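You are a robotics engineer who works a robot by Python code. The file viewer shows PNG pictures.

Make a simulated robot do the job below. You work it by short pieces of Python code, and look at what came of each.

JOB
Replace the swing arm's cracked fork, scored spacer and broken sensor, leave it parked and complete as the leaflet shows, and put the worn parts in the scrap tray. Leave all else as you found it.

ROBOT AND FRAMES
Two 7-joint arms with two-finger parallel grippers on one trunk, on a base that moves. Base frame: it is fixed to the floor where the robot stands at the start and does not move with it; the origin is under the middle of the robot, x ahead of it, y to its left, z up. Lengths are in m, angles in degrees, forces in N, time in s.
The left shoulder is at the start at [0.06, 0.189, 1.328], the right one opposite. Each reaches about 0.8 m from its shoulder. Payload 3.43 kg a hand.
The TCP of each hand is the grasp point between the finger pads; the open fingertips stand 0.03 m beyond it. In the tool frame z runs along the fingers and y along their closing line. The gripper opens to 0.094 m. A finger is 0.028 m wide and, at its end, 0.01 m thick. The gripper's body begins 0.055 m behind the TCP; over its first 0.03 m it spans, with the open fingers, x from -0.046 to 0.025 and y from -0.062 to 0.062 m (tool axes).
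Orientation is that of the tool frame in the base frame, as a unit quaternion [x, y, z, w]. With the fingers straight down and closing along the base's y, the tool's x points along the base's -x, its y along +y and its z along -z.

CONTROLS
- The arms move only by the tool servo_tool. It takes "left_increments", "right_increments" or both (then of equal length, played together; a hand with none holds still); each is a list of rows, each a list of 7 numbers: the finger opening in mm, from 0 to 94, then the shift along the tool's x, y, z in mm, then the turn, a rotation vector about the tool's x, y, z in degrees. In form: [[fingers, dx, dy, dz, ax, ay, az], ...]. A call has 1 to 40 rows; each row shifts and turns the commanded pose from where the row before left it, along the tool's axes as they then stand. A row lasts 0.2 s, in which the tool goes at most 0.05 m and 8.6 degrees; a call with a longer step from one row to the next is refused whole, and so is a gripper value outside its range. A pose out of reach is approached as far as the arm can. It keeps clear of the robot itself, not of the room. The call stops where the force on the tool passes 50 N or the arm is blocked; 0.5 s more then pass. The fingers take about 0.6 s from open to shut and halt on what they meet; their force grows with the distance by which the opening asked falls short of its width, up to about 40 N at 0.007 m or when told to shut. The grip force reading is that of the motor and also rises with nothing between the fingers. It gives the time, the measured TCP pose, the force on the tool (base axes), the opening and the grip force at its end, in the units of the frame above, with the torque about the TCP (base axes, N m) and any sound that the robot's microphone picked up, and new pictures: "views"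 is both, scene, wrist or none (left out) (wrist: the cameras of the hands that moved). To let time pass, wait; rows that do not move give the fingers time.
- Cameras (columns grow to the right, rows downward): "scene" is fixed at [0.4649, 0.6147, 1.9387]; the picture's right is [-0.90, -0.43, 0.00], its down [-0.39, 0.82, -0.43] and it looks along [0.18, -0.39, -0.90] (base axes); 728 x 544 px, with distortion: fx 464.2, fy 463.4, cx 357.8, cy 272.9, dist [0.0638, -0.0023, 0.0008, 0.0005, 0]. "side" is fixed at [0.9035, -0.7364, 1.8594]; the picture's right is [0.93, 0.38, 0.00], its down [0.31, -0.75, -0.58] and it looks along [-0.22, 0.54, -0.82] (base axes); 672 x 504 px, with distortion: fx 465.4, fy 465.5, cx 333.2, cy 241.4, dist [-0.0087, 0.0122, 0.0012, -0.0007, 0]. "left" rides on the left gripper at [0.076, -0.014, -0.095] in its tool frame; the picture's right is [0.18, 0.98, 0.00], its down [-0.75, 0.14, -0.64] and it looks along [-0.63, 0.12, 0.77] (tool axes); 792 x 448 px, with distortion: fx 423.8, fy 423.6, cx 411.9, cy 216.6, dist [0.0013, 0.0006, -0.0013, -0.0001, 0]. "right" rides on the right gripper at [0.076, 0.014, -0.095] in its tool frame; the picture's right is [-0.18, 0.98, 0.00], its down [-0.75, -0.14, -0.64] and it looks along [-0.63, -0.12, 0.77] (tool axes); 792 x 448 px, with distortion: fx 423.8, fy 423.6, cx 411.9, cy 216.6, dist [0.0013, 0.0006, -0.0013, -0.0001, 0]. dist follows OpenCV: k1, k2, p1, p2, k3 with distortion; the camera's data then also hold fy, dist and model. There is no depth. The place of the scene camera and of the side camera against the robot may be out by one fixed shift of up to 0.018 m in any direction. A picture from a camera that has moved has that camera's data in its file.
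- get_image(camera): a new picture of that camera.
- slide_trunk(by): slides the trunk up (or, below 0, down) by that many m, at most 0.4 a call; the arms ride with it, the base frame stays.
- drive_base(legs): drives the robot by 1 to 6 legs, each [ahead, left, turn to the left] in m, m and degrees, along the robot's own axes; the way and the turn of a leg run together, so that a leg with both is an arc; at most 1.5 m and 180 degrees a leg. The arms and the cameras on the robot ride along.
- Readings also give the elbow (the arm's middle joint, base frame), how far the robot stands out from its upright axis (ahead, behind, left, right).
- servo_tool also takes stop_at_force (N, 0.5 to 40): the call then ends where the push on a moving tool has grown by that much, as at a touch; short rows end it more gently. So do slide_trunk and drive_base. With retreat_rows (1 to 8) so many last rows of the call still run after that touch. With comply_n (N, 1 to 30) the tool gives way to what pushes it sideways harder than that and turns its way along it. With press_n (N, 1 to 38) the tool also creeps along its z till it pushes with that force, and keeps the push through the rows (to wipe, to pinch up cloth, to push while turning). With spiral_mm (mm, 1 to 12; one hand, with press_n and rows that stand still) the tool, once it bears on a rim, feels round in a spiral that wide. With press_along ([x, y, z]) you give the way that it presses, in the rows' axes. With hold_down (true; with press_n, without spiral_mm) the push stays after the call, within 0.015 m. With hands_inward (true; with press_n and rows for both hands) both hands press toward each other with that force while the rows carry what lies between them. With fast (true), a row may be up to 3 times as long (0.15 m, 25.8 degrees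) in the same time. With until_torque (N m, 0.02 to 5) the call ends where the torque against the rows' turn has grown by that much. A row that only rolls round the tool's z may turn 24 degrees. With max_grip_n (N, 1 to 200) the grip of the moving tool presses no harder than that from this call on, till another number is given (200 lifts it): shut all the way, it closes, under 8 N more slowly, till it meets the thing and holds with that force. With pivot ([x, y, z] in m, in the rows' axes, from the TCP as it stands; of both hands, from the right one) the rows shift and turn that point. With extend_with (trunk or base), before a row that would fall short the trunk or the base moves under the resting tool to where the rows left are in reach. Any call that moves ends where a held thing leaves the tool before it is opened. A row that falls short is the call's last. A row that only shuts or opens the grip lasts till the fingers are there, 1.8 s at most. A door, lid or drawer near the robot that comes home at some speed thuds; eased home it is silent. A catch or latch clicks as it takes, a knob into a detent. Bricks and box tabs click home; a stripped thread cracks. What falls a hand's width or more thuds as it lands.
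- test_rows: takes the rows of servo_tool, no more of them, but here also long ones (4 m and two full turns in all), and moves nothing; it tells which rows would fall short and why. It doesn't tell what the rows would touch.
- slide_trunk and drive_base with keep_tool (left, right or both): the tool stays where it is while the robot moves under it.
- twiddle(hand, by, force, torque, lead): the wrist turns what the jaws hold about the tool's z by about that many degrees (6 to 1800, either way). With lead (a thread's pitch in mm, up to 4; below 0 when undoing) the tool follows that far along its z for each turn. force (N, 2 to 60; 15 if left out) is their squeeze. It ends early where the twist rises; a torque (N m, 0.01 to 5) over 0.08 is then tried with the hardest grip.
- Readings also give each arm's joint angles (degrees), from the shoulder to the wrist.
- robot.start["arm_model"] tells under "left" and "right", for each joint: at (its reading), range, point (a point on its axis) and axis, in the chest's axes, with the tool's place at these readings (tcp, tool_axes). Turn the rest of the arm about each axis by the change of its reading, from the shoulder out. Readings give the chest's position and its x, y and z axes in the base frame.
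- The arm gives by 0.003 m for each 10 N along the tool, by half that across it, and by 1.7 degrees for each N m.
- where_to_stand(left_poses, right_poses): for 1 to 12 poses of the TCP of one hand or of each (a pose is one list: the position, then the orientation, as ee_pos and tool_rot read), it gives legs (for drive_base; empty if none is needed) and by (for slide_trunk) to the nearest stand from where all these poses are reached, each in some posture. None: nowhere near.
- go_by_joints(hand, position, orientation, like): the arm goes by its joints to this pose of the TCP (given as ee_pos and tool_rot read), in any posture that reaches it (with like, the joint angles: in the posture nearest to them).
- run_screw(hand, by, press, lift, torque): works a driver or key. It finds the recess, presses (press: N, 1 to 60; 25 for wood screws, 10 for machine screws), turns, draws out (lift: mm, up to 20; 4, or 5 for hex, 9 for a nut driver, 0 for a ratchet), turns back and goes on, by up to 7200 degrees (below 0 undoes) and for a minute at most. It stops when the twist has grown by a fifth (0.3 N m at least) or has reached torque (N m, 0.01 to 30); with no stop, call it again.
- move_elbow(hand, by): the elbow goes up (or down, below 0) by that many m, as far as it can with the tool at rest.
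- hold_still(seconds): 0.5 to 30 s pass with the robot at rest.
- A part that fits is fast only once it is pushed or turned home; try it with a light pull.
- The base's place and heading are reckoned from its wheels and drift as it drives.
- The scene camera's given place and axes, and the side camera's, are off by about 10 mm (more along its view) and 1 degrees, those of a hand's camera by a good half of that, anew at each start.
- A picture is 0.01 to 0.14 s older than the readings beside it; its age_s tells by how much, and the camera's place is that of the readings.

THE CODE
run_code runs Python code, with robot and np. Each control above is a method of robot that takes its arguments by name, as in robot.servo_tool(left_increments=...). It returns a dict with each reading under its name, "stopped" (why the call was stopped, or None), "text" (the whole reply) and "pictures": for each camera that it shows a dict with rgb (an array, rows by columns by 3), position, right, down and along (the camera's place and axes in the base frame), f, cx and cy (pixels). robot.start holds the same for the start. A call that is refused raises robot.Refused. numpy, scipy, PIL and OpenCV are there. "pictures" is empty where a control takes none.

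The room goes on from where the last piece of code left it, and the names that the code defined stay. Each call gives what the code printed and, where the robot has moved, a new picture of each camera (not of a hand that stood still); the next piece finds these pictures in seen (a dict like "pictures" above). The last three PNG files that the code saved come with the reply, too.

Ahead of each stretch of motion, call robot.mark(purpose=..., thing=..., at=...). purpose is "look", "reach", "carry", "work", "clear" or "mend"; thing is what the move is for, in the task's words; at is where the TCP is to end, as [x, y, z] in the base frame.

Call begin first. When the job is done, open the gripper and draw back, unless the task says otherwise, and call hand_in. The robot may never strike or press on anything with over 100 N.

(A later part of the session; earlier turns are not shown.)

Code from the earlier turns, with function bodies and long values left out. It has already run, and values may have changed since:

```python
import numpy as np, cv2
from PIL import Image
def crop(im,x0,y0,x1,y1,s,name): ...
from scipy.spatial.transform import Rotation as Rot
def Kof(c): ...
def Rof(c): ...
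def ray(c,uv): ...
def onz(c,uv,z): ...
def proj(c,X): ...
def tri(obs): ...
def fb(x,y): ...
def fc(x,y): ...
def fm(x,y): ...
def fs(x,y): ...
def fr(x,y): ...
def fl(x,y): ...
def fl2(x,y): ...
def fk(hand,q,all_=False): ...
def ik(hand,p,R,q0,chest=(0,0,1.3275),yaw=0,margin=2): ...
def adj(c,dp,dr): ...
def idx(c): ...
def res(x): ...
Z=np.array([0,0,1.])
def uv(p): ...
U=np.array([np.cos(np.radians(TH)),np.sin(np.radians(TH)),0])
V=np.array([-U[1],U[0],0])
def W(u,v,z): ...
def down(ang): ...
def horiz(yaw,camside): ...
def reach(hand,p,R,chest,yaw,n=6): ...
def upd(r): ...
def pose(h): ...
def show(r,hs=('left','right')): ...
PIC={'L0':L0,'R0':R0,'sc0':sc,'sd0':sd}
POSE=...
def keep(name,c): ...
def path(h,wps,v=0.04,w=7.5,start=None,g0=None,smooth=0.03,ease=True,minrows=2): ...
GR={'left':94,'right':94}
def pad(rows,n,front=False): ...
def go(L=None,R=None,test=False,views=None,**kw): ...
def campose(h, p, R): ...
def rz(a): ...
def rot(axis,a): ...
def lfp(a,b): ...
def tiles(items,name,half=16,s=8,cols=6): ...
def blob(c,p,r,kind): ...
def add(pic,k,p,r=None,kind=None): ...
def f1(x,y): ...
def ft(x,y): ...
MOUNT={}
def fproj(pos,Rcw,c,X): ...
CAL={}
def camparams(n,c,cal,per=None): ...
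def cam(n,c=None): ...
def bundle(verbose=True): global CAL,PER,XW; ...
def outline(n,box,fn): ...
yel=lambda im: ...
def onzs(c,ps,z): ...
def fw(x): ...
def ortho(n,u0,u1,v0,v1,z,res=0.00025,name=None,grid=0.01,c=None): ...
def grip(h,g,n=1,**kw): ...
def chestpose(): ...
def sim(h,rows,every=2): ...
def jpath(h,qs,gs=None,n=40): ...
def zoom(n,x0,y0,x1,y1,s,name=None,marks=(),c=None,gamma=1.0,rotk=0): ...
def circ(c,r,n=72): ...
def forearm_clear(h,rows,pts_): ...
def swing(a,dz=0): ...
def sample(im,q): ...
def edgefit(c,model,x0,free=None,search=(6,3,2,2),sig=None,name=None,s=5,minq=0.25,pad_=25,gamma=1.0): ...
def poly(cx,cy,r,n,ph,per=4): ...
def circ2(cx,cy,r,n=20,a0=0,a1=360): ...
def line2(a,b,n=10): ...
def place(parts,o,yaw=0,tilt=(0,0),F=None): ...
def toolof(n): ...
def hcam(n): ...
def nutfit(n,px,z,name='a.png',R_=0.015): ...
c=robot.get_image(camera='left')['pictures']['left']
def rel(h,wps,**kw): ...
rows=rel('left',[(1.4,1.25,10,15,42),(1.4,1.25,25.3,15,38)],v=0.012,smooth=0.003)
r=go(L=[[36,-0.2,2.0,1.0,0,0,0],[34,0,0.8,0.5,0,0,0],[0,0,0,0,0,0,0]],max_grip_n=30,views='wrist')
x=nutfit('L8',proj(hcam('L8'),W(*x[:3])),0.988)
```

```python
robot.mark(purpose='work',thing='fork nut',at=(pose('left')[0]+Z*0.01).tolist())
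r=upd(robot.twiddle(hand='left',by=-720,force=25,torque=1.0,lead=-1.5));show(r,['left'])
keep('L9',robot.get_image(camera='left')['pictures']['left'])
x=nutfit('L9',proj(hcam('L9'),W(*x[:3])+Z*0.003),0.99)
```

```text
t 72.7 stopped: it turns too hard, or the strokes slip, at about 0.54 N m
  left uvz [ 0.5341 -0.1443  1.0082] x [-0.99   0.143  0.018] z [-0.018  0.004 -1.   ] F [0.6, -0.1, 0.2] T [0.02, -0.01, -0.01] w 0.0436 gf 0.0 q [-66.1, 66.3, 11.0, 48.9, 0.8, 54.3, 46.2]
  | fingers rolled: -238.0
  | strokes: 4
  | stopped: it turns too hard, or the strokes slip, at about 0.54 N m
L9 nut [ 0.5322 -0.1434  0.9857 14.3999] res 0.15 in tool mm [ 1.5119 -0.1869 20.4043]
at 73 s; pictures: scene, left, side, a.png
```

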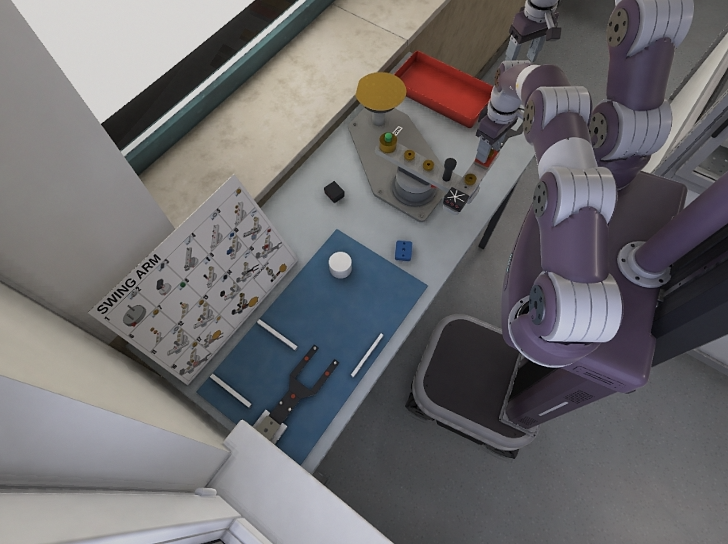

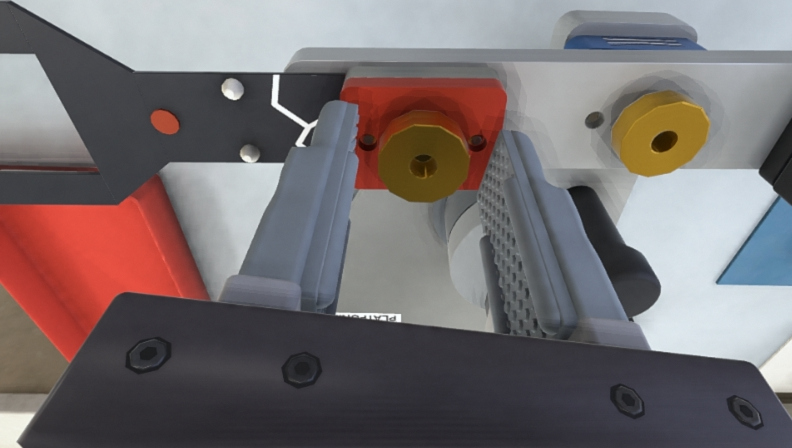

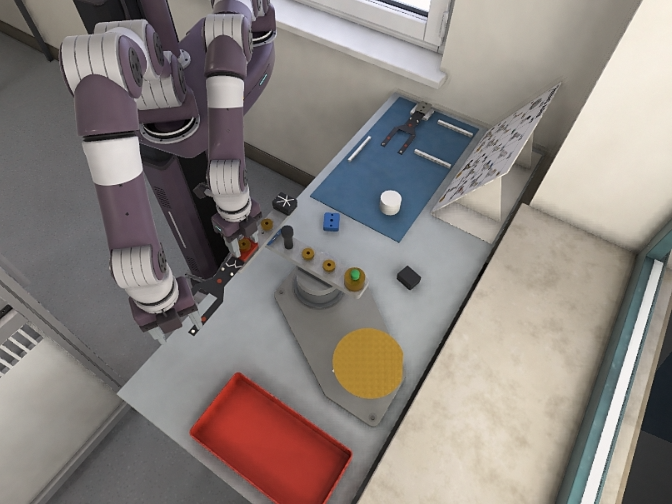

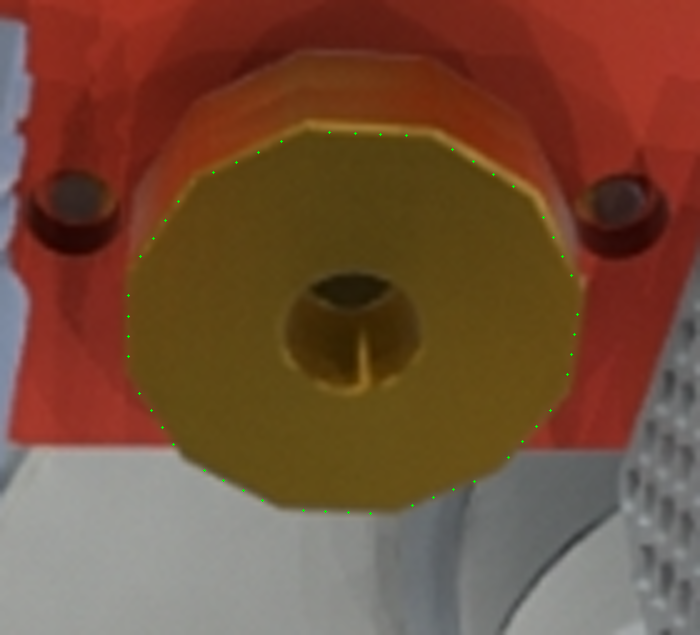

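```python
print(r['text'])
im=[ortho(n,0.495,0.565,-0.185,-0.10,0.972,res=0.00012,c=hcam(n)) for n in('L6','L9')];Image.fromarray(np.hstack(im)).save('a.png')
keep('sd4',robot.get_image(camera='side')['pictures']['side'])
im=[ortho(n,0.46,0.83,-0.39,0.06,0.955,res=0.0006,grid=0.02) for n in('sd0','sd4')];Image.fromarray(np.hstack(im)).save('b.png')
zoom('L9',140,0,792,260,2,'c.png')
```

```text
time: 72.7
left_ee_pos: [0.4963, -0.2444, 1.0082]
left_tool_rot: [0.168, 0.986, 0.002, -0.009]
left_force: [0.6, -0.1, 0.2]
left_mean force: [-0.35, 0.06, 0.07]
left_wrist_torque: [0.02, -0.01, -0.01]
left_grip_width: 0.0436
left_grip_force: 0.0
left_joint angles: [-66.1, 66.3, 11.0, 48.9, 0.8, 54.3, 46.2]
left_elbow: [0.3961, -0.0229, 1.3436]
right_ee_pos: [0.5146, -0.5001, 1.0812]
right_tool_rot: [0.352, 0.936, 0.002, -0.001]
right_force: [-0.8, 0.4, -0.2]
right_mean force: [0.08, -0.15, 0.26]
right_wrist_torque: [-0.04, 0.0, 0.04]
right_grip_width: 0.0578
right_grip_force: 0.1
right_joint angles: [57.9, 37.5, 15.6, 87.4, 0.1, 39.6, -16.6]
right_elbow: [0.4065, -0.3328, 1.4751]
trunk travel left (down, up): [-0.853, 0.137]
robot x, y, heading: [0.2154, 0.0679, 0.1]
stands out: [0.348, 0.264, 0.272, 0.622]
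chest position: [0.2189, 0.0634, 1.2811]
chest axes: [[1.0, 0.0008, -0.001], [-0.0008, 1.0, 0.0027], [0.001, -0.0027, 1.0]]
fingers rolled: -238.0
strokes: 4
stopped: it turns too hard, or the strokes slip, at about 0.54 N m
at 73 s; pictures: a.png, b.png, c.png
```

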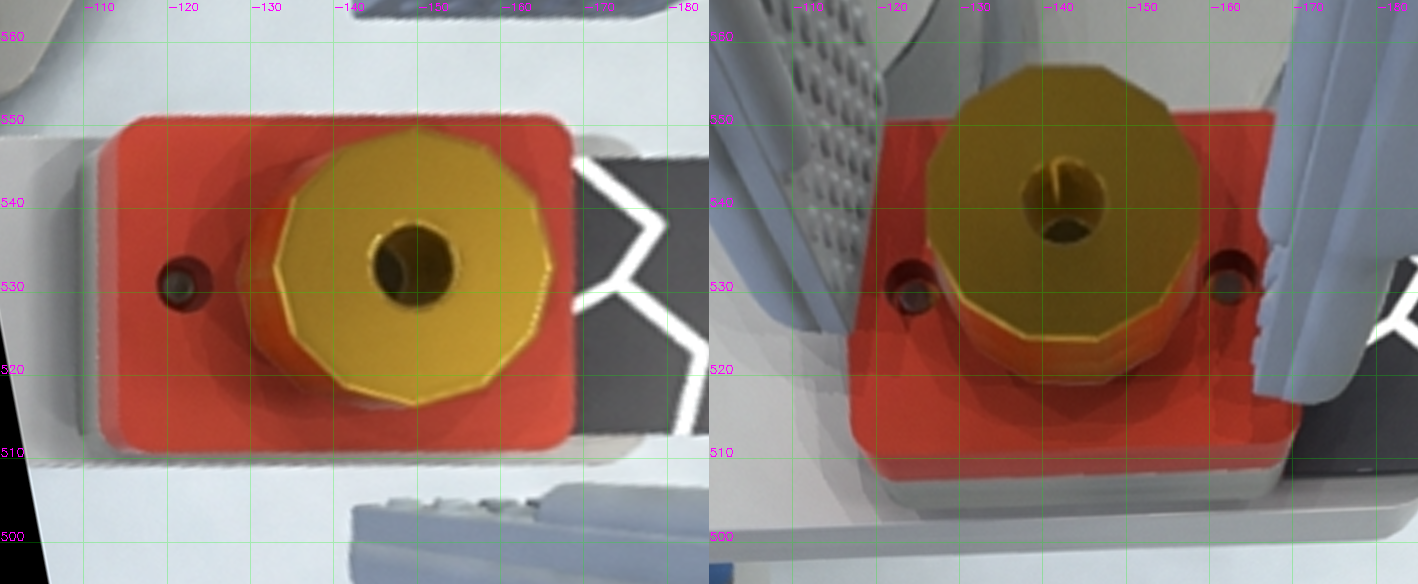

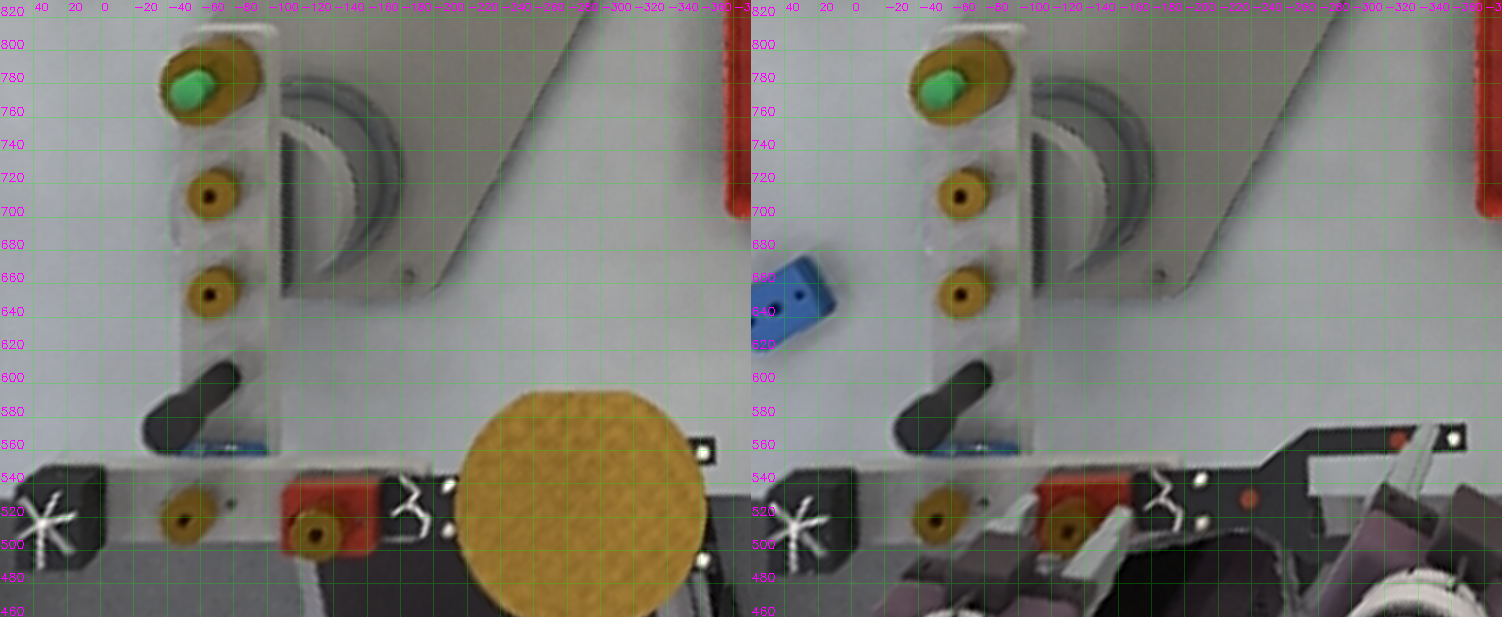

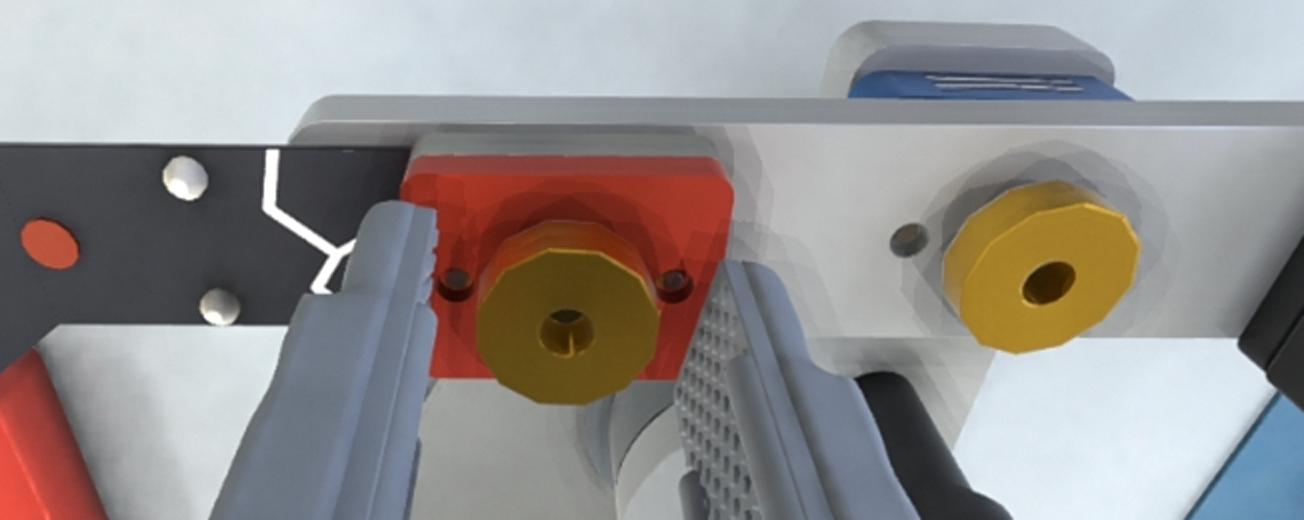

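```python
GR['left']=43.6
r=upd(robot.slide_trunk(by=0.05,keep_tool='left'));show(r)
keep('L10',robot.get_image(camera='left')['pictures']['left'])
x=nutfit('L10',proj(hcam('L10'),W(*x[:3])),0.986)
```

```text
t 74.2 stopped: None
  left uvz [ 0.534  -0.1456  1.007 ] x [-0.99   0.143  0.018] z [-0.018  0.004 -1.   ] F [0.8, -0.2, 1.0] T [0.03, 0.03, -0.01] w 0.0436 gf 0.0 q [-66.1, 73.8, 10.2, 44.8, 0.9, 51.7, 46.2]
  right uvz [ 0.5987 -0.3901  1.1301] x [-0.865  0.502  0.003] z [-0.001  0.004 -1.   ] F [-1.4, 0.8, 0.5] T [-0.02, 0.01, 0.0] w 0.0578 gf 0.1 q [58.0, 37.8, 14.5, 88.2, 0.1, 39.5, -16.6]
L10 nut [ 0.5315 -0.1435  0.9898 14.5617] res 0.07 in tool mm [ 3.0636 -0.4334 17.571 ]
at 74 s; pictures: scene, right, side, a.png
```

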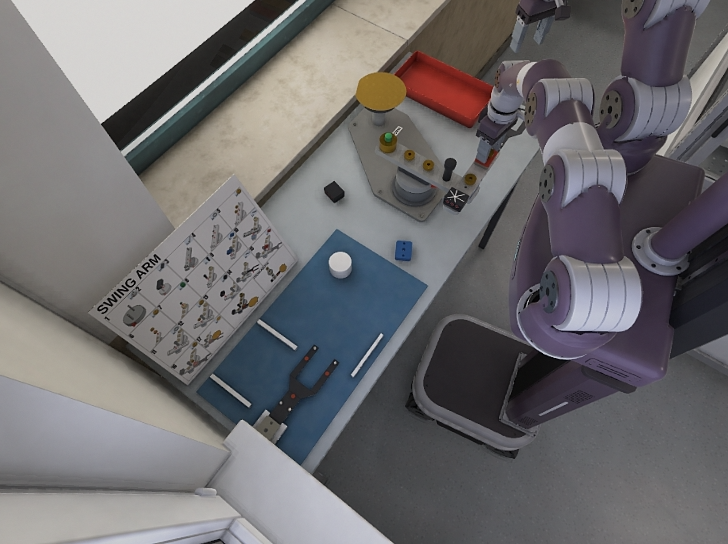

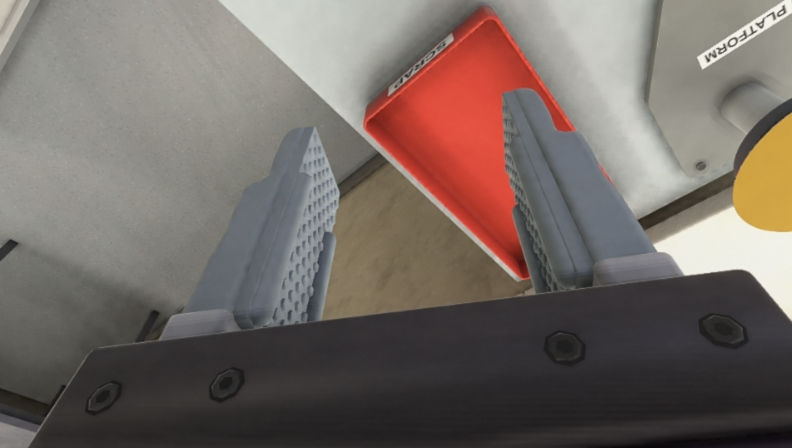

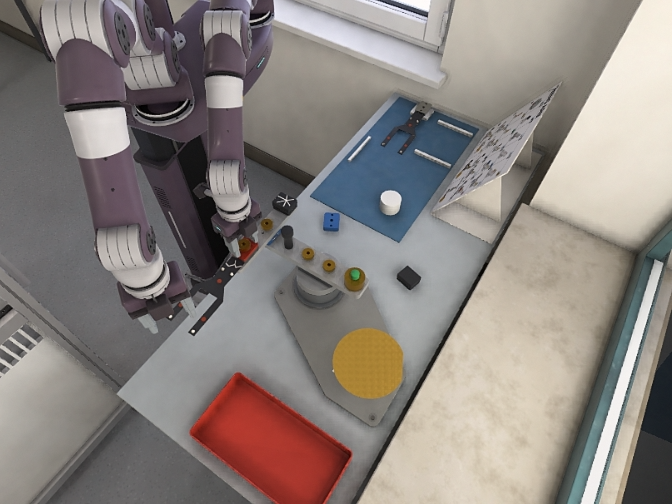

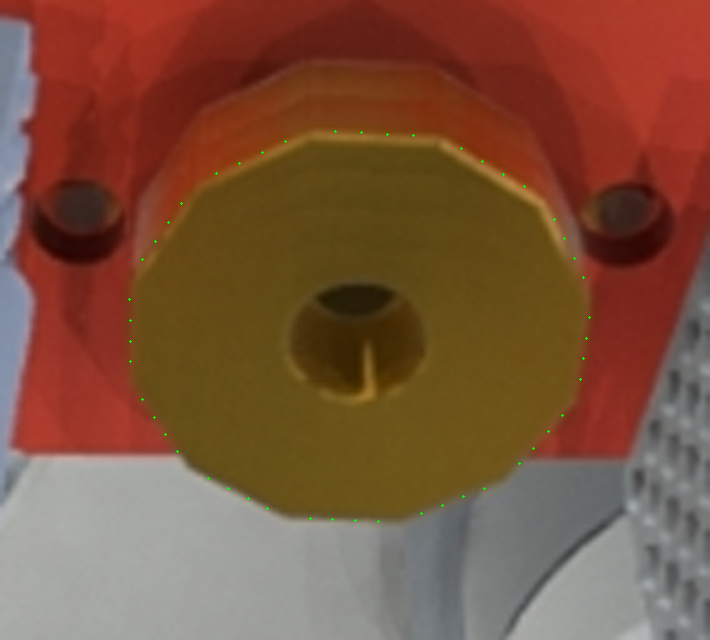

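```python
def level(h,ang=None):
    """rotation vector (tool axes, deg) to vertical with tool x at ang"""
    p,R=pose(h);a=np.degrees(np.arctan2(R[:,0]@V,R[:,0]@U)) if ang is None else ang
    return np.degrees(Rot.from_matrix(R.T@down(a)).as_rotvec())
rv=level('left',149.6);print(rv)
rows=rel('left',[(3.3,0.1,-0.3,rv,38)],w=8,minrows=3)+[[0,0,0,0,0,0,0]]
r=go(L=rows,max_grip_n=200,views='wrist');keep('L11',r['pictures']['left'])
x=nutfit('L11',proj(hcam('L11'),W(*x[:3])),0.989)
```

```text
[-0.152  -1.0519 22.1604]
t 76.1 stopped: None
  left uvz [ 0.5316 -0.1434  1.0073] x [-0.86   0.509 -0.006] z [ 0.006 -0.003 -1.   ] F [2.6, 0.8, 0.2] T [-0.01, -0.04, 0.0] w 0.0288 gf 39.4 q [-66.7, 71.6, 11.9, 47.1, -0.3, 48.9, 25.2]
  | left joints allow a turn about the tool's z of: [190.0, -140.0]
L11 nut [ 0.5318 -0.1443  0.9863 14.8079] res 0.14 in tool mm [-0.8194 -0.3597 19.7406]
at 76 s; pictures: scene, left, side, a.png
```

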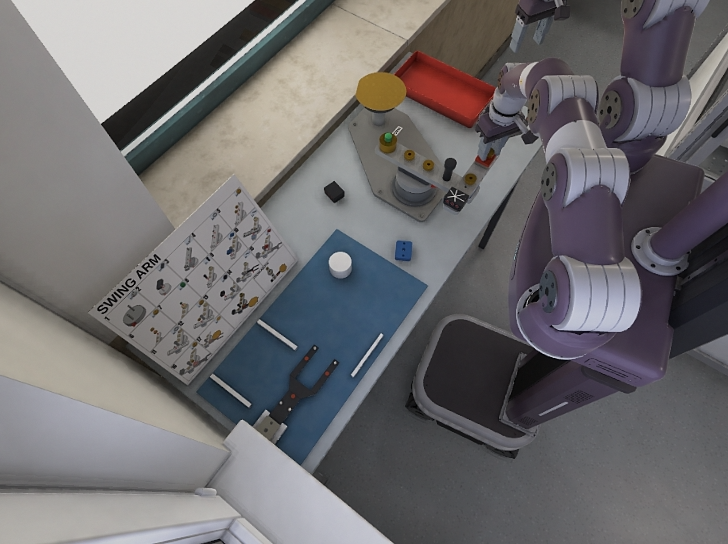

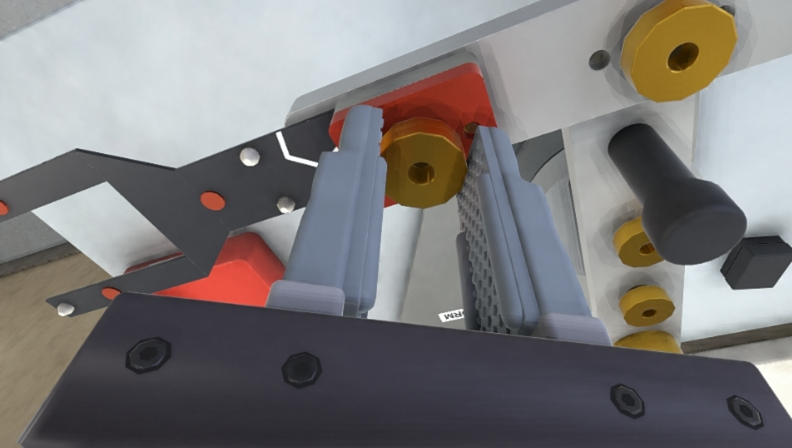

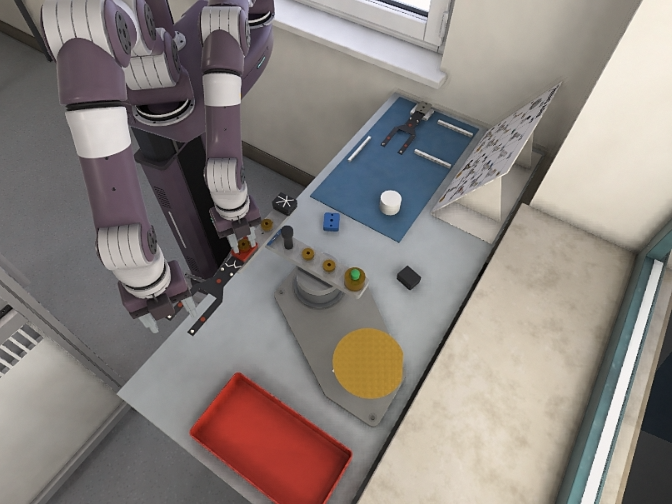

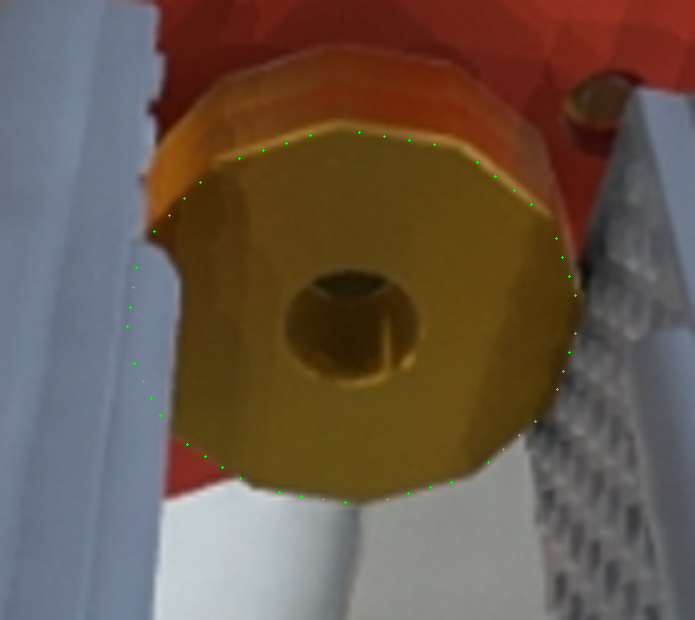

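```python
r=go(L=[[0,0,0,0,0,0,-5]]*6,until_torque=1.2,views='wrist');keep('L12',r['pictures']['left'])
x=nutfit('L12',proj(hcam('L12'),W(*x[:3])),0.989)
```

```text
t 77.7 stopped: None
  left uvz [ 0.5293 -0.1452  1.0078] x [-1.     0.015 -0.004] z [ 0.004  0.004 -1.   ] F [-3.1, -0.7, -0.5] T [-0.08, 0.03, -0.21] w 0.027 gf 39.5 q [-66.7, 72.2, 11.6, 46.4, -0.2, 49.8, 54.9]
  | left joints allow a turn about the tool's z of: [220.0, -110.0]
L12 nut [ 0.5313 -0.1458  0.9878 24.0618] res 0.48 in tool mm [-0.7607 -0.0978 18.9605]
at 78 s; pictures: scene, left, side, a.png
```

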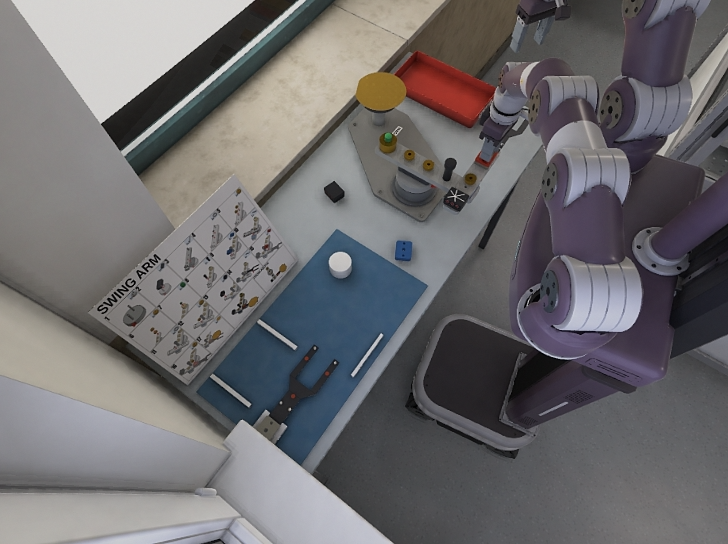

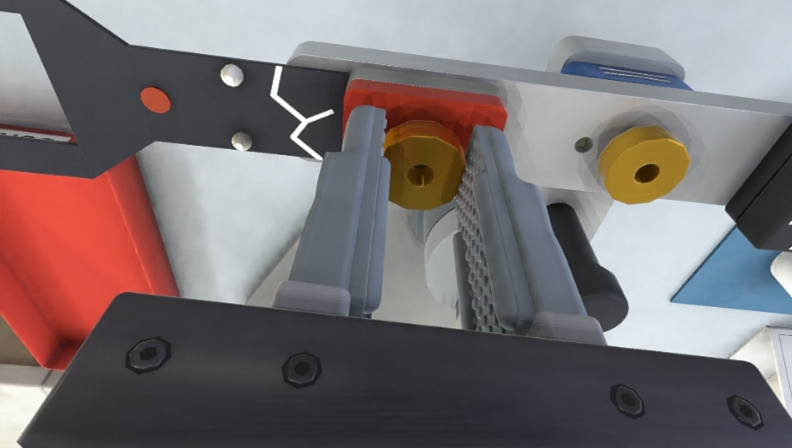

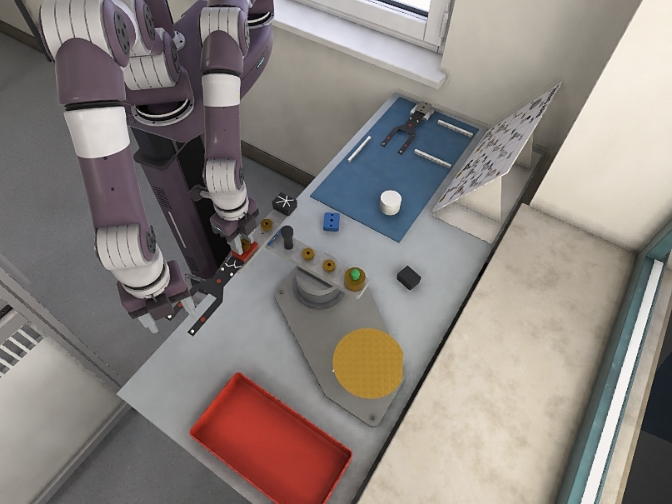

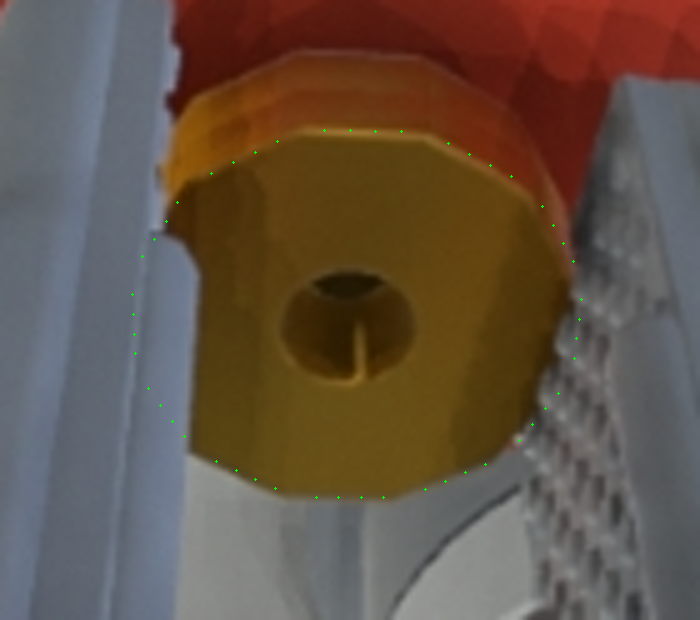

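```python
r=go(L=[[0,0,0,0,0,0,-7.5]]*6,until_torque=1.2,views='wrist');keep('L13',r['pictures']['left'])
im=[ortho(n,0.505,0.56,-0.17,-0.115,0.9875,res=0.00012,c=hcam(n),grid=0) for n in('L11','L12','L13')];Image.fromarray(np.hstack(im)).save('a.png')
```

```text
t 79.2 stopped: None
  left uvz [ 0.53   -0.1462  1.0075] x [-0.712 -0.702 -0.002] z [ 0.002  0.001 -1.   ] F [0.1, -3.2, 0.6] T [0.13, 0.06, -0.07] w 0.027 gf 40.3 q [-66.8, 72.0, 11.8, 46.4, -0.3, 49.6, 100.5]
  | left joints allow a turn about the tool's z of: [270.0, -70.0]
at 79 s; pictures: scene, left, side, a.png
```

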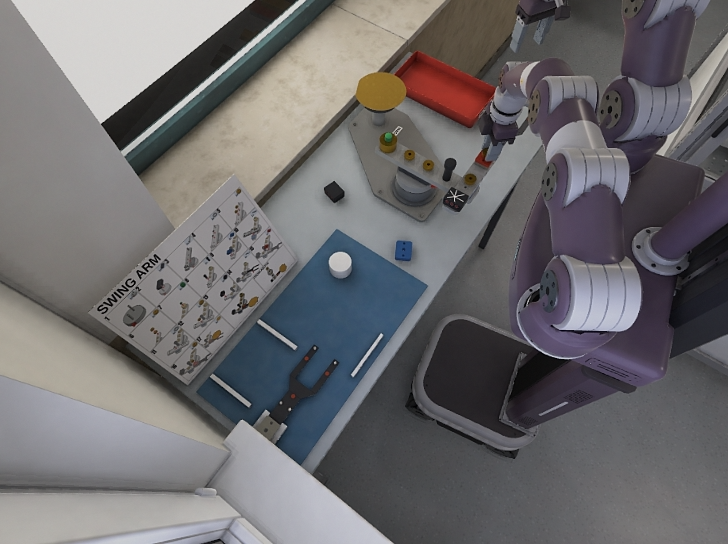

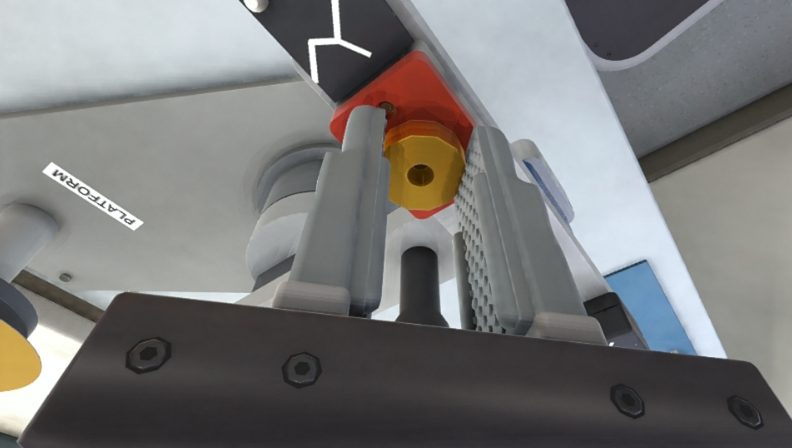

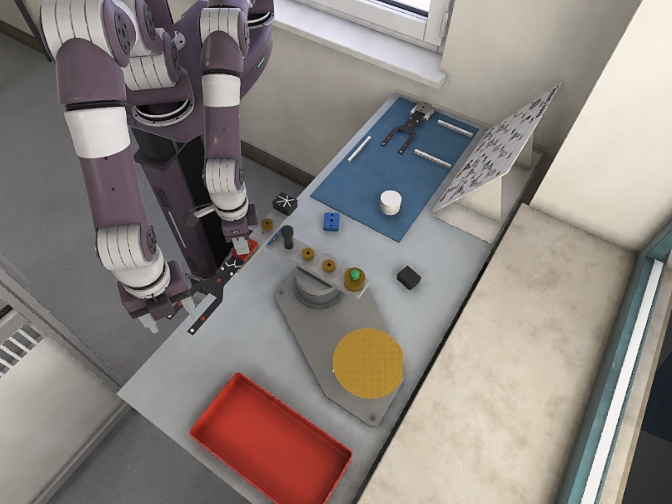

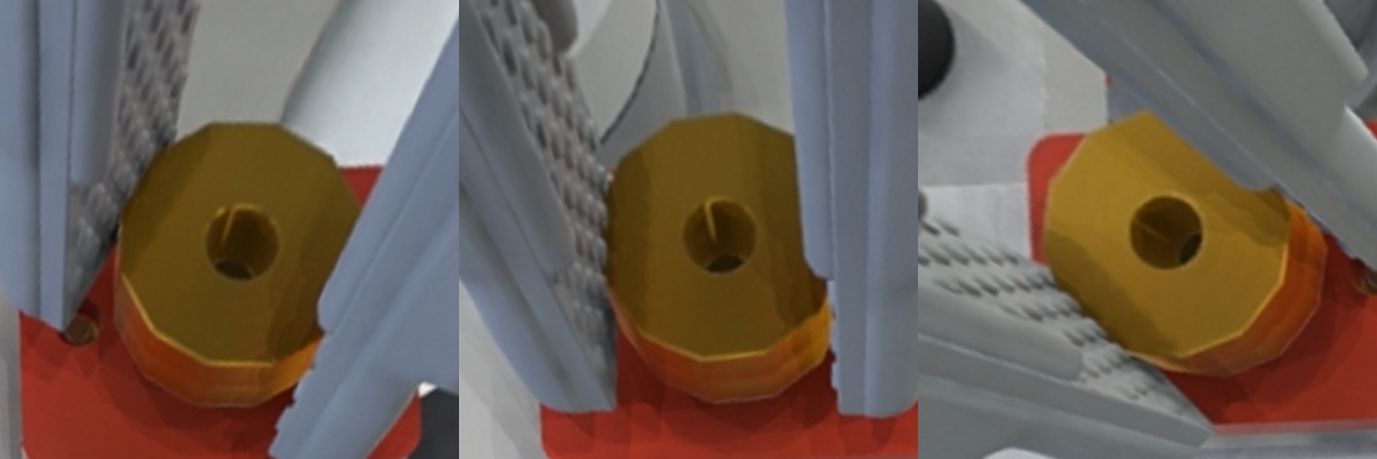

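```python
z0=pose('left')[0][2]
r=upd(robot.twiddle(hand='left',by=-720,force=25,torque=0.8,lead=-1.5));show(r,['left']);print(pose('left')[0][2]-z0,r.get('left_mean force'))
keep('L14',robot.get_image(camera='left')['pictures']['left'])
x=nutfit('L14',proj(hcam('L14'),pose('left')[0]-Z*0.018),pose('left')[0][2]-0.018)
```

```text
t 134.0 stopped: None
  left uvz [ 0.5338 -0.1459  1.0106] x [-0.702 -0.712 -0.012] z [ 0.     0.016 -1.   ] F [-0.7, 0.1, -0.1] T [0.02, -0.01, -0.04] w 0.042 gf 0.0 q [-66.7, 72.5, 12.2, 43.7, -0.7, 52.1, 101.3]
  | fingers rolled: -720.0
  | strokes: 5
0.0030999999999998806 [-0.23, 0.28, -0.07]
L14 nut [ 0.5325 -0.1458  0.9925  8.7267] res 0.18 in tool mm [ 2.3871 -0.2717 17.8327]
at 134 s; pictures: scene, left, side, a.png
```

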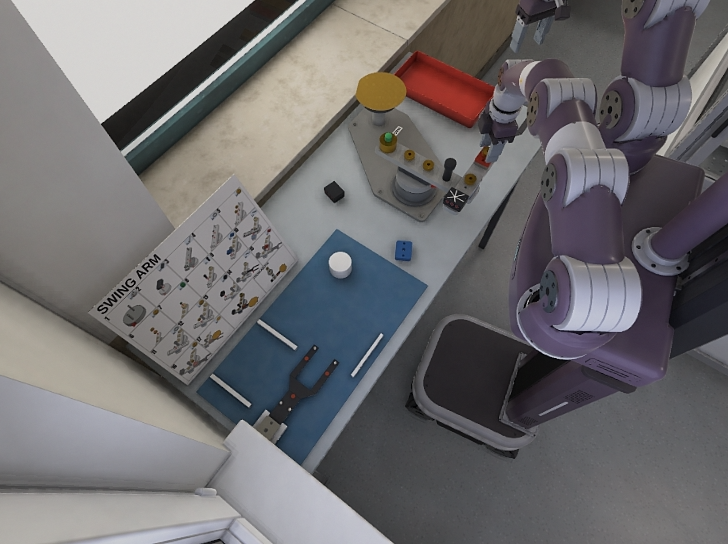

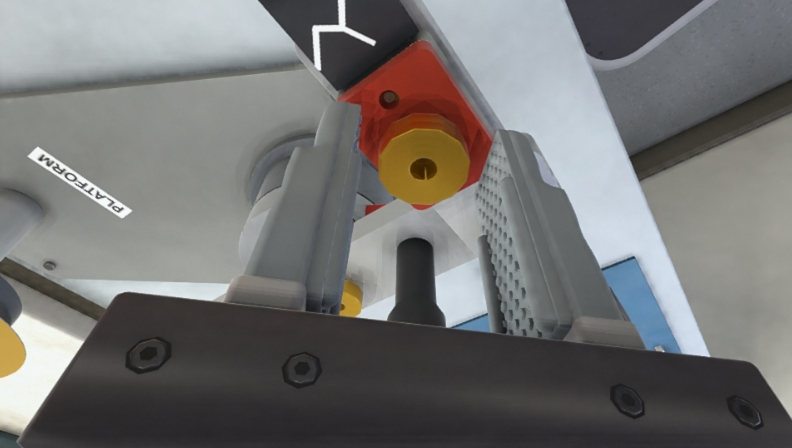

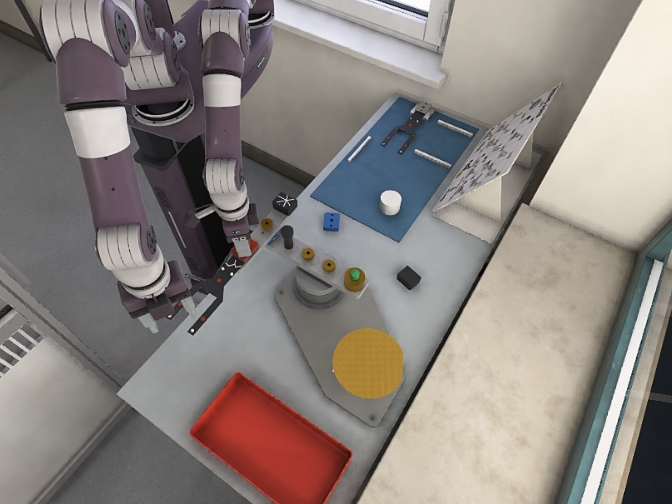

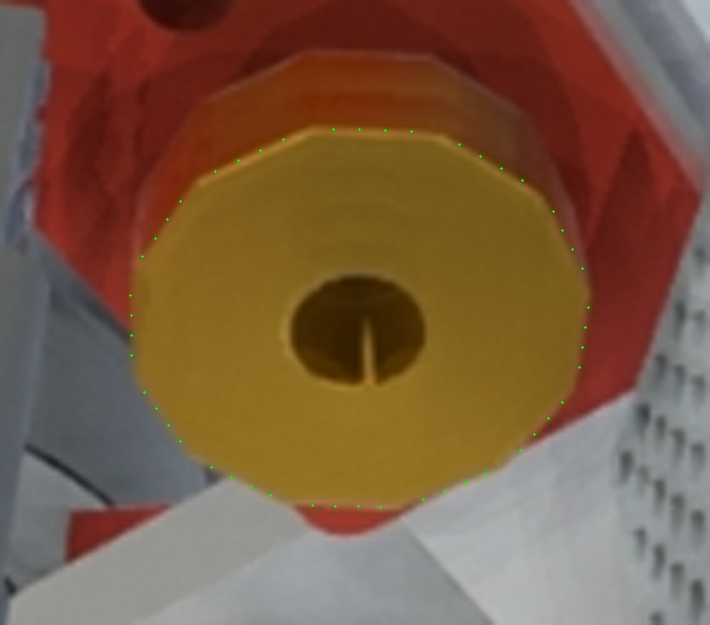

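```python
GR['left']=42
def rollrows(g,ang,dz=0,step=22):
    n=int(np.ceil(abs(ang)/step))+1;w=np.ones(n);w[0]=.6;w[-1]=.5
    if n<3: w[:]=1
    w/=w.sum();return [[g,0,0,float(dz*a),0,0,float(ang*a)] for a in w]
rv=level('left');print(rv)
rows=[[40,2.3,0.2,0,float(rv[0]),float(rv[1]),8]]+rollrows(40,252)
r=go(L=rows,views='wrist');keep('L15',r['pictures']['left'])
x=nutfit('L15',proj(hcam('L15'),pose('left')[0]-Z*0.018),pose('left')[0][2]-0.018)
```

```text
[0.631  0.6741 0.0037]
t 137.3 stopped: None
  left uvz [ 0.5322 -0.146   1.009 ] x [ 0.82  -0.573  0.001] z [-0.    -0.002 -1.   ] F [0.2, 0.3, -0.4] T [0.0, 0.02, -0.03] w 0.0404 gf 0.1 q [-66.7, 71.4, 13.2, 44.8, 0.1, 50.2, -159.4]
  | left joints allow a turn about the tool's z of: [10.0, -330.0]
L15 nut [  0.5347  -0.1467   0.993  -13.1992] res 1.19 in tool mm [ 2.1016 -0.4701 16.1808]
at 137 s; pictures: scene, left, side, a.png
```

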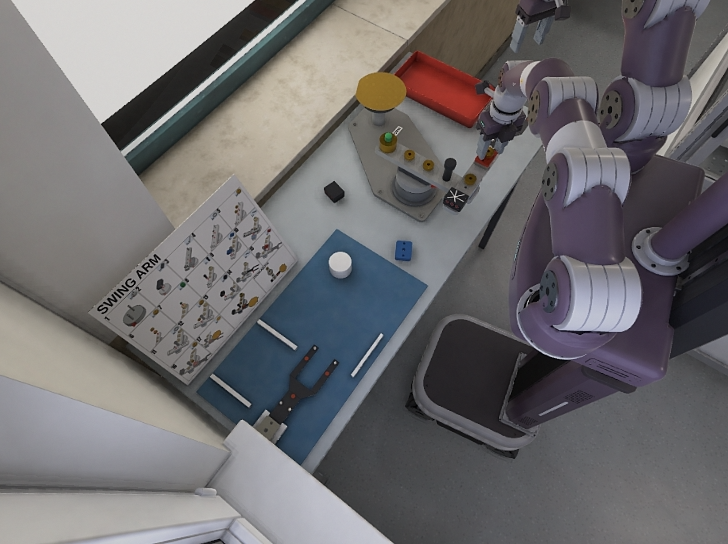

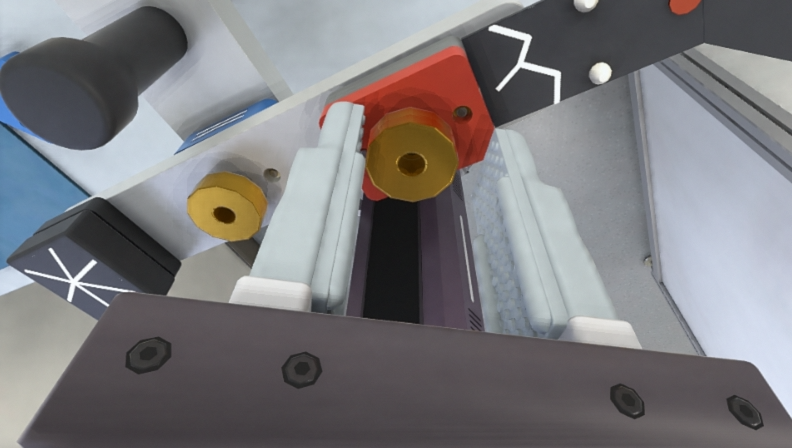

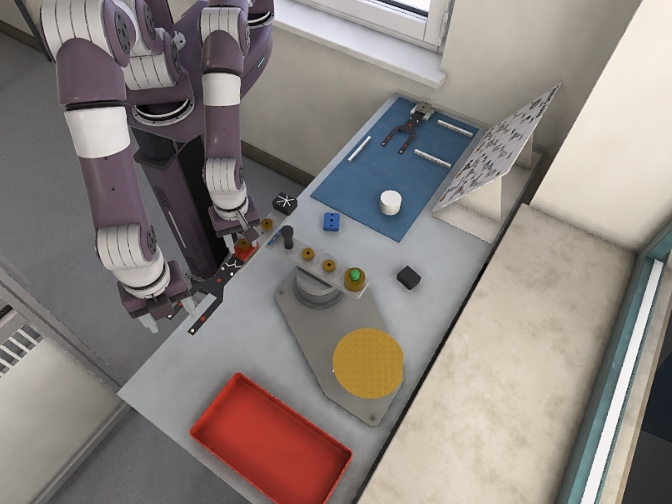

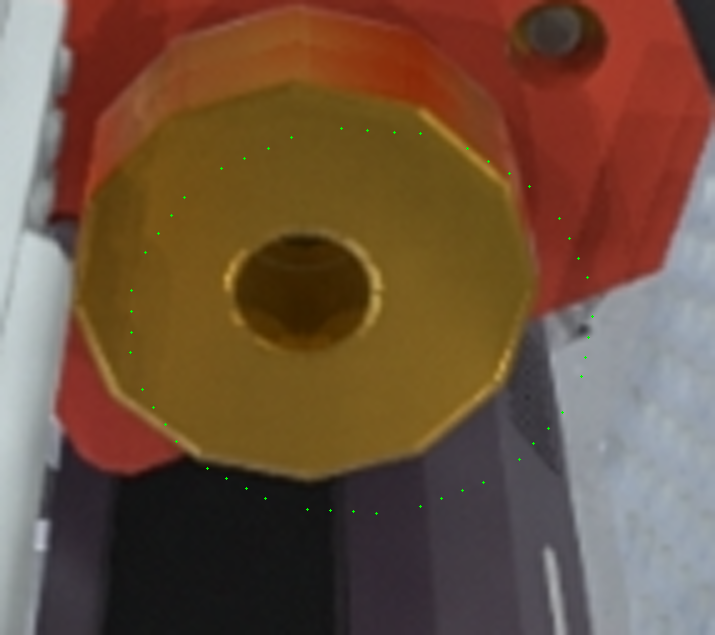

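```python
x=nutfit('L15',(411,163),0.992)
def intool(n,x):
    p,R=toolof(n);return R.T@(W(*x[:3])-p)*1000
n1=intool('L15',x)
n0=np.array([2.3871-2.3-0.21,-0.2717-0.2+0.2]);Q=rz(-260)[:2,:2]
ax=np.linalg.solve(np.eye(2)-Q,n1[:2]-Q@n0);print('axis',ax)
```

```text
L15 nut [ 0.538  -0.1442  0.9914  7.9595] res 0.2 in tool mm [ 3.4151 -4.4188 17.7727]
axis [ 3.386  -0.8609]
at 137 s; pictures: a.png
```

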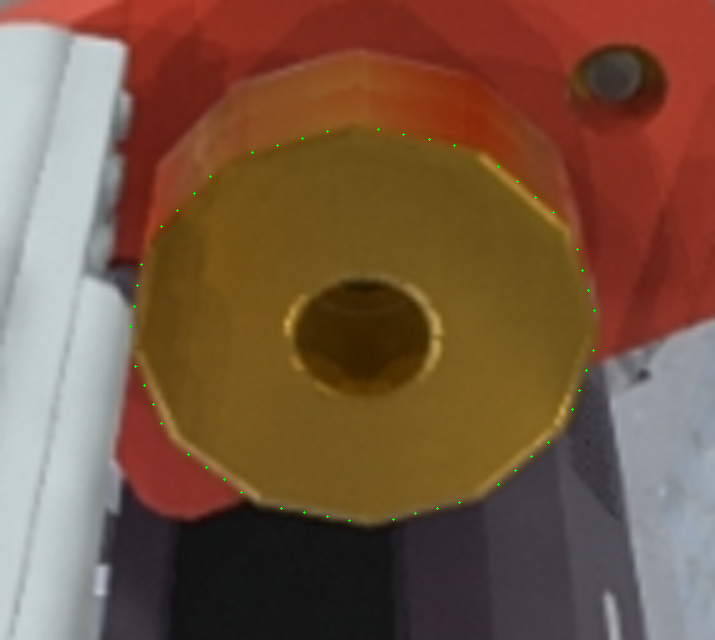

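```python
AXL=np.array([3.0,-0.5])
d=n1[:2]-AXL
r=go(L=[[38,d[0]*.6,d[1]*.6,0,0,0,0],[34,d[0]*.4,d[1]*.4,0,0,0,0],[0,0,0,0,0,0,0]],max_grip_n=25)
try:
    r=go(L=rollrows(0,-320,-1.4),until_torque=0.5,views='wrist');keep('L16',r['pictures']['left'])
    x=nutfit('L16',(423,167),pose('left')[0][2]-0.018)
except robot.Refused as e: print('refused',e)
```

```text
t 138.3 stopped: None
  left uvz [ 0.534 -0.145  1.009] x [ 0.82  -0.572 -0.001] z [-0.002 -0.002 -1.   ] F [-0.9, -0.2, 0.3] T [-0.03, -0.03, -0.05] w 0.0286 gf 21.7 q [-66.2, 71.6, 13.0, 44.6, 0.3, 50.6, -159.9]
  | left joints allow a turn about the tool's z of: [10.0, -330.0]
t 142.2 stopped: None
  left uvz [ 0.534  -0.1434  1.011 ] x [ 0.268 -0.963  0.   ] z [ 0.  0. -1.] F [-4.1, -0.7, 0.4] T [-0.03, -0.01, -0.01] w 0.0274 gf 23.9 q [-66.3, 71.2, 13.2, 44.9, 0.0, 50.6, 160.6]
  | left joints allow a turn about the tool's z of: [330.0, -10.0]
L16 nut [ 0.5354 -0.1472  0.9943  7.1435] res 0.55 in tool mm [ 3.4613 -0.745  17.0076]
at 142 s; pictures: scene, left, side, a.png
```

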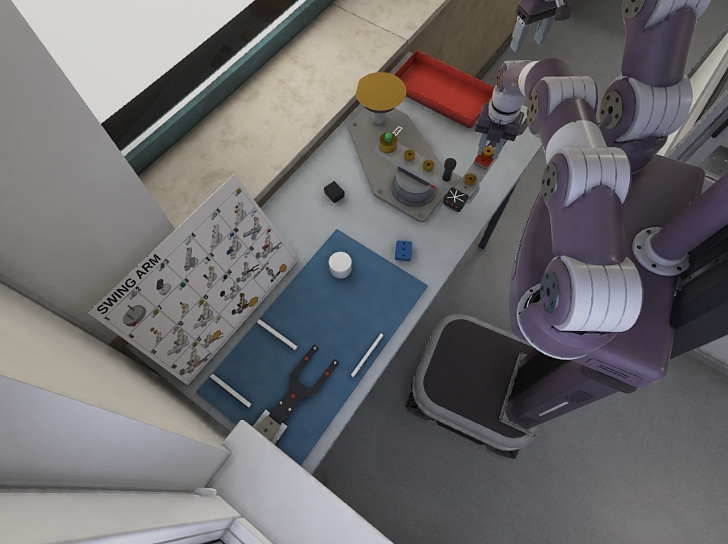

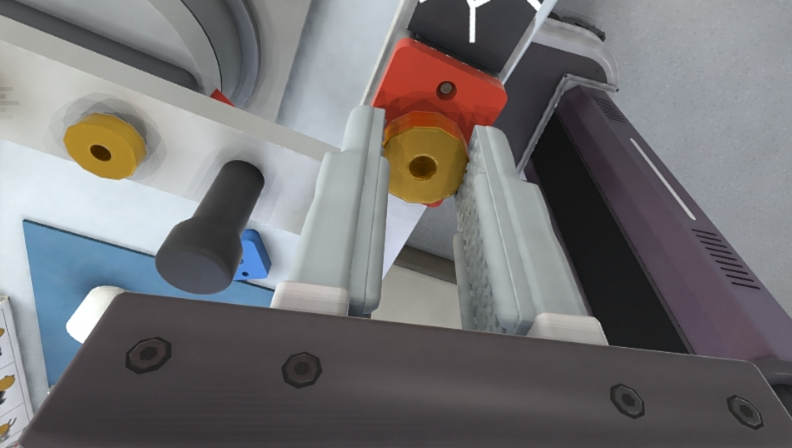

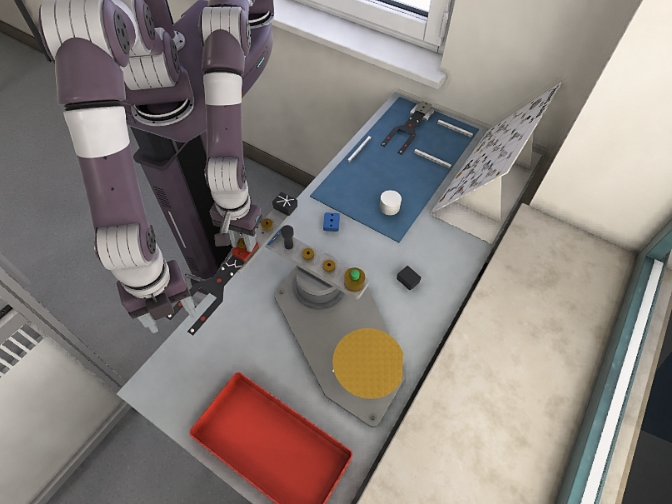

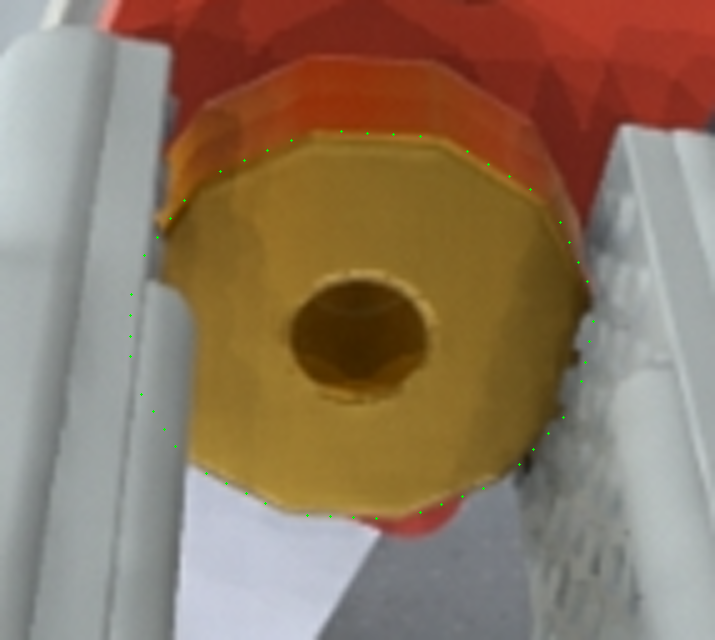

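```python
r=go(L=[[0,0,0,-0.8,0,0,0]]*3,stop_at_force=4)
```

```text
t 143.4 stopped: stopped in row 3 (left hand): the force on the tool changed by as much as was asked; the commanded pose now lies on the row's line, as far along as the tool got
  left uvz [ 0.534  -0.1436  1.011 ] x [ 0.271 -0.963 -0.001] z [-0.002  0.001 -1.   ] F [-1.6, 1.3, -0.6] T [-0.06, -0.01, 0.02] w 0.0274 gf 23.2 q [-66.3, 71.4, 13.1, 44.7, 0.0, 50.8, 160.8]
  | left joints allow a turn about the tool's z of: [330.0, -10.0]
  | stopped in row 3 (left hand): the force on the tool changed by as much as was asked; the commanded pose now lies on the row's line, as far along as the tool got
at 143 s; pictures: scene, side
```

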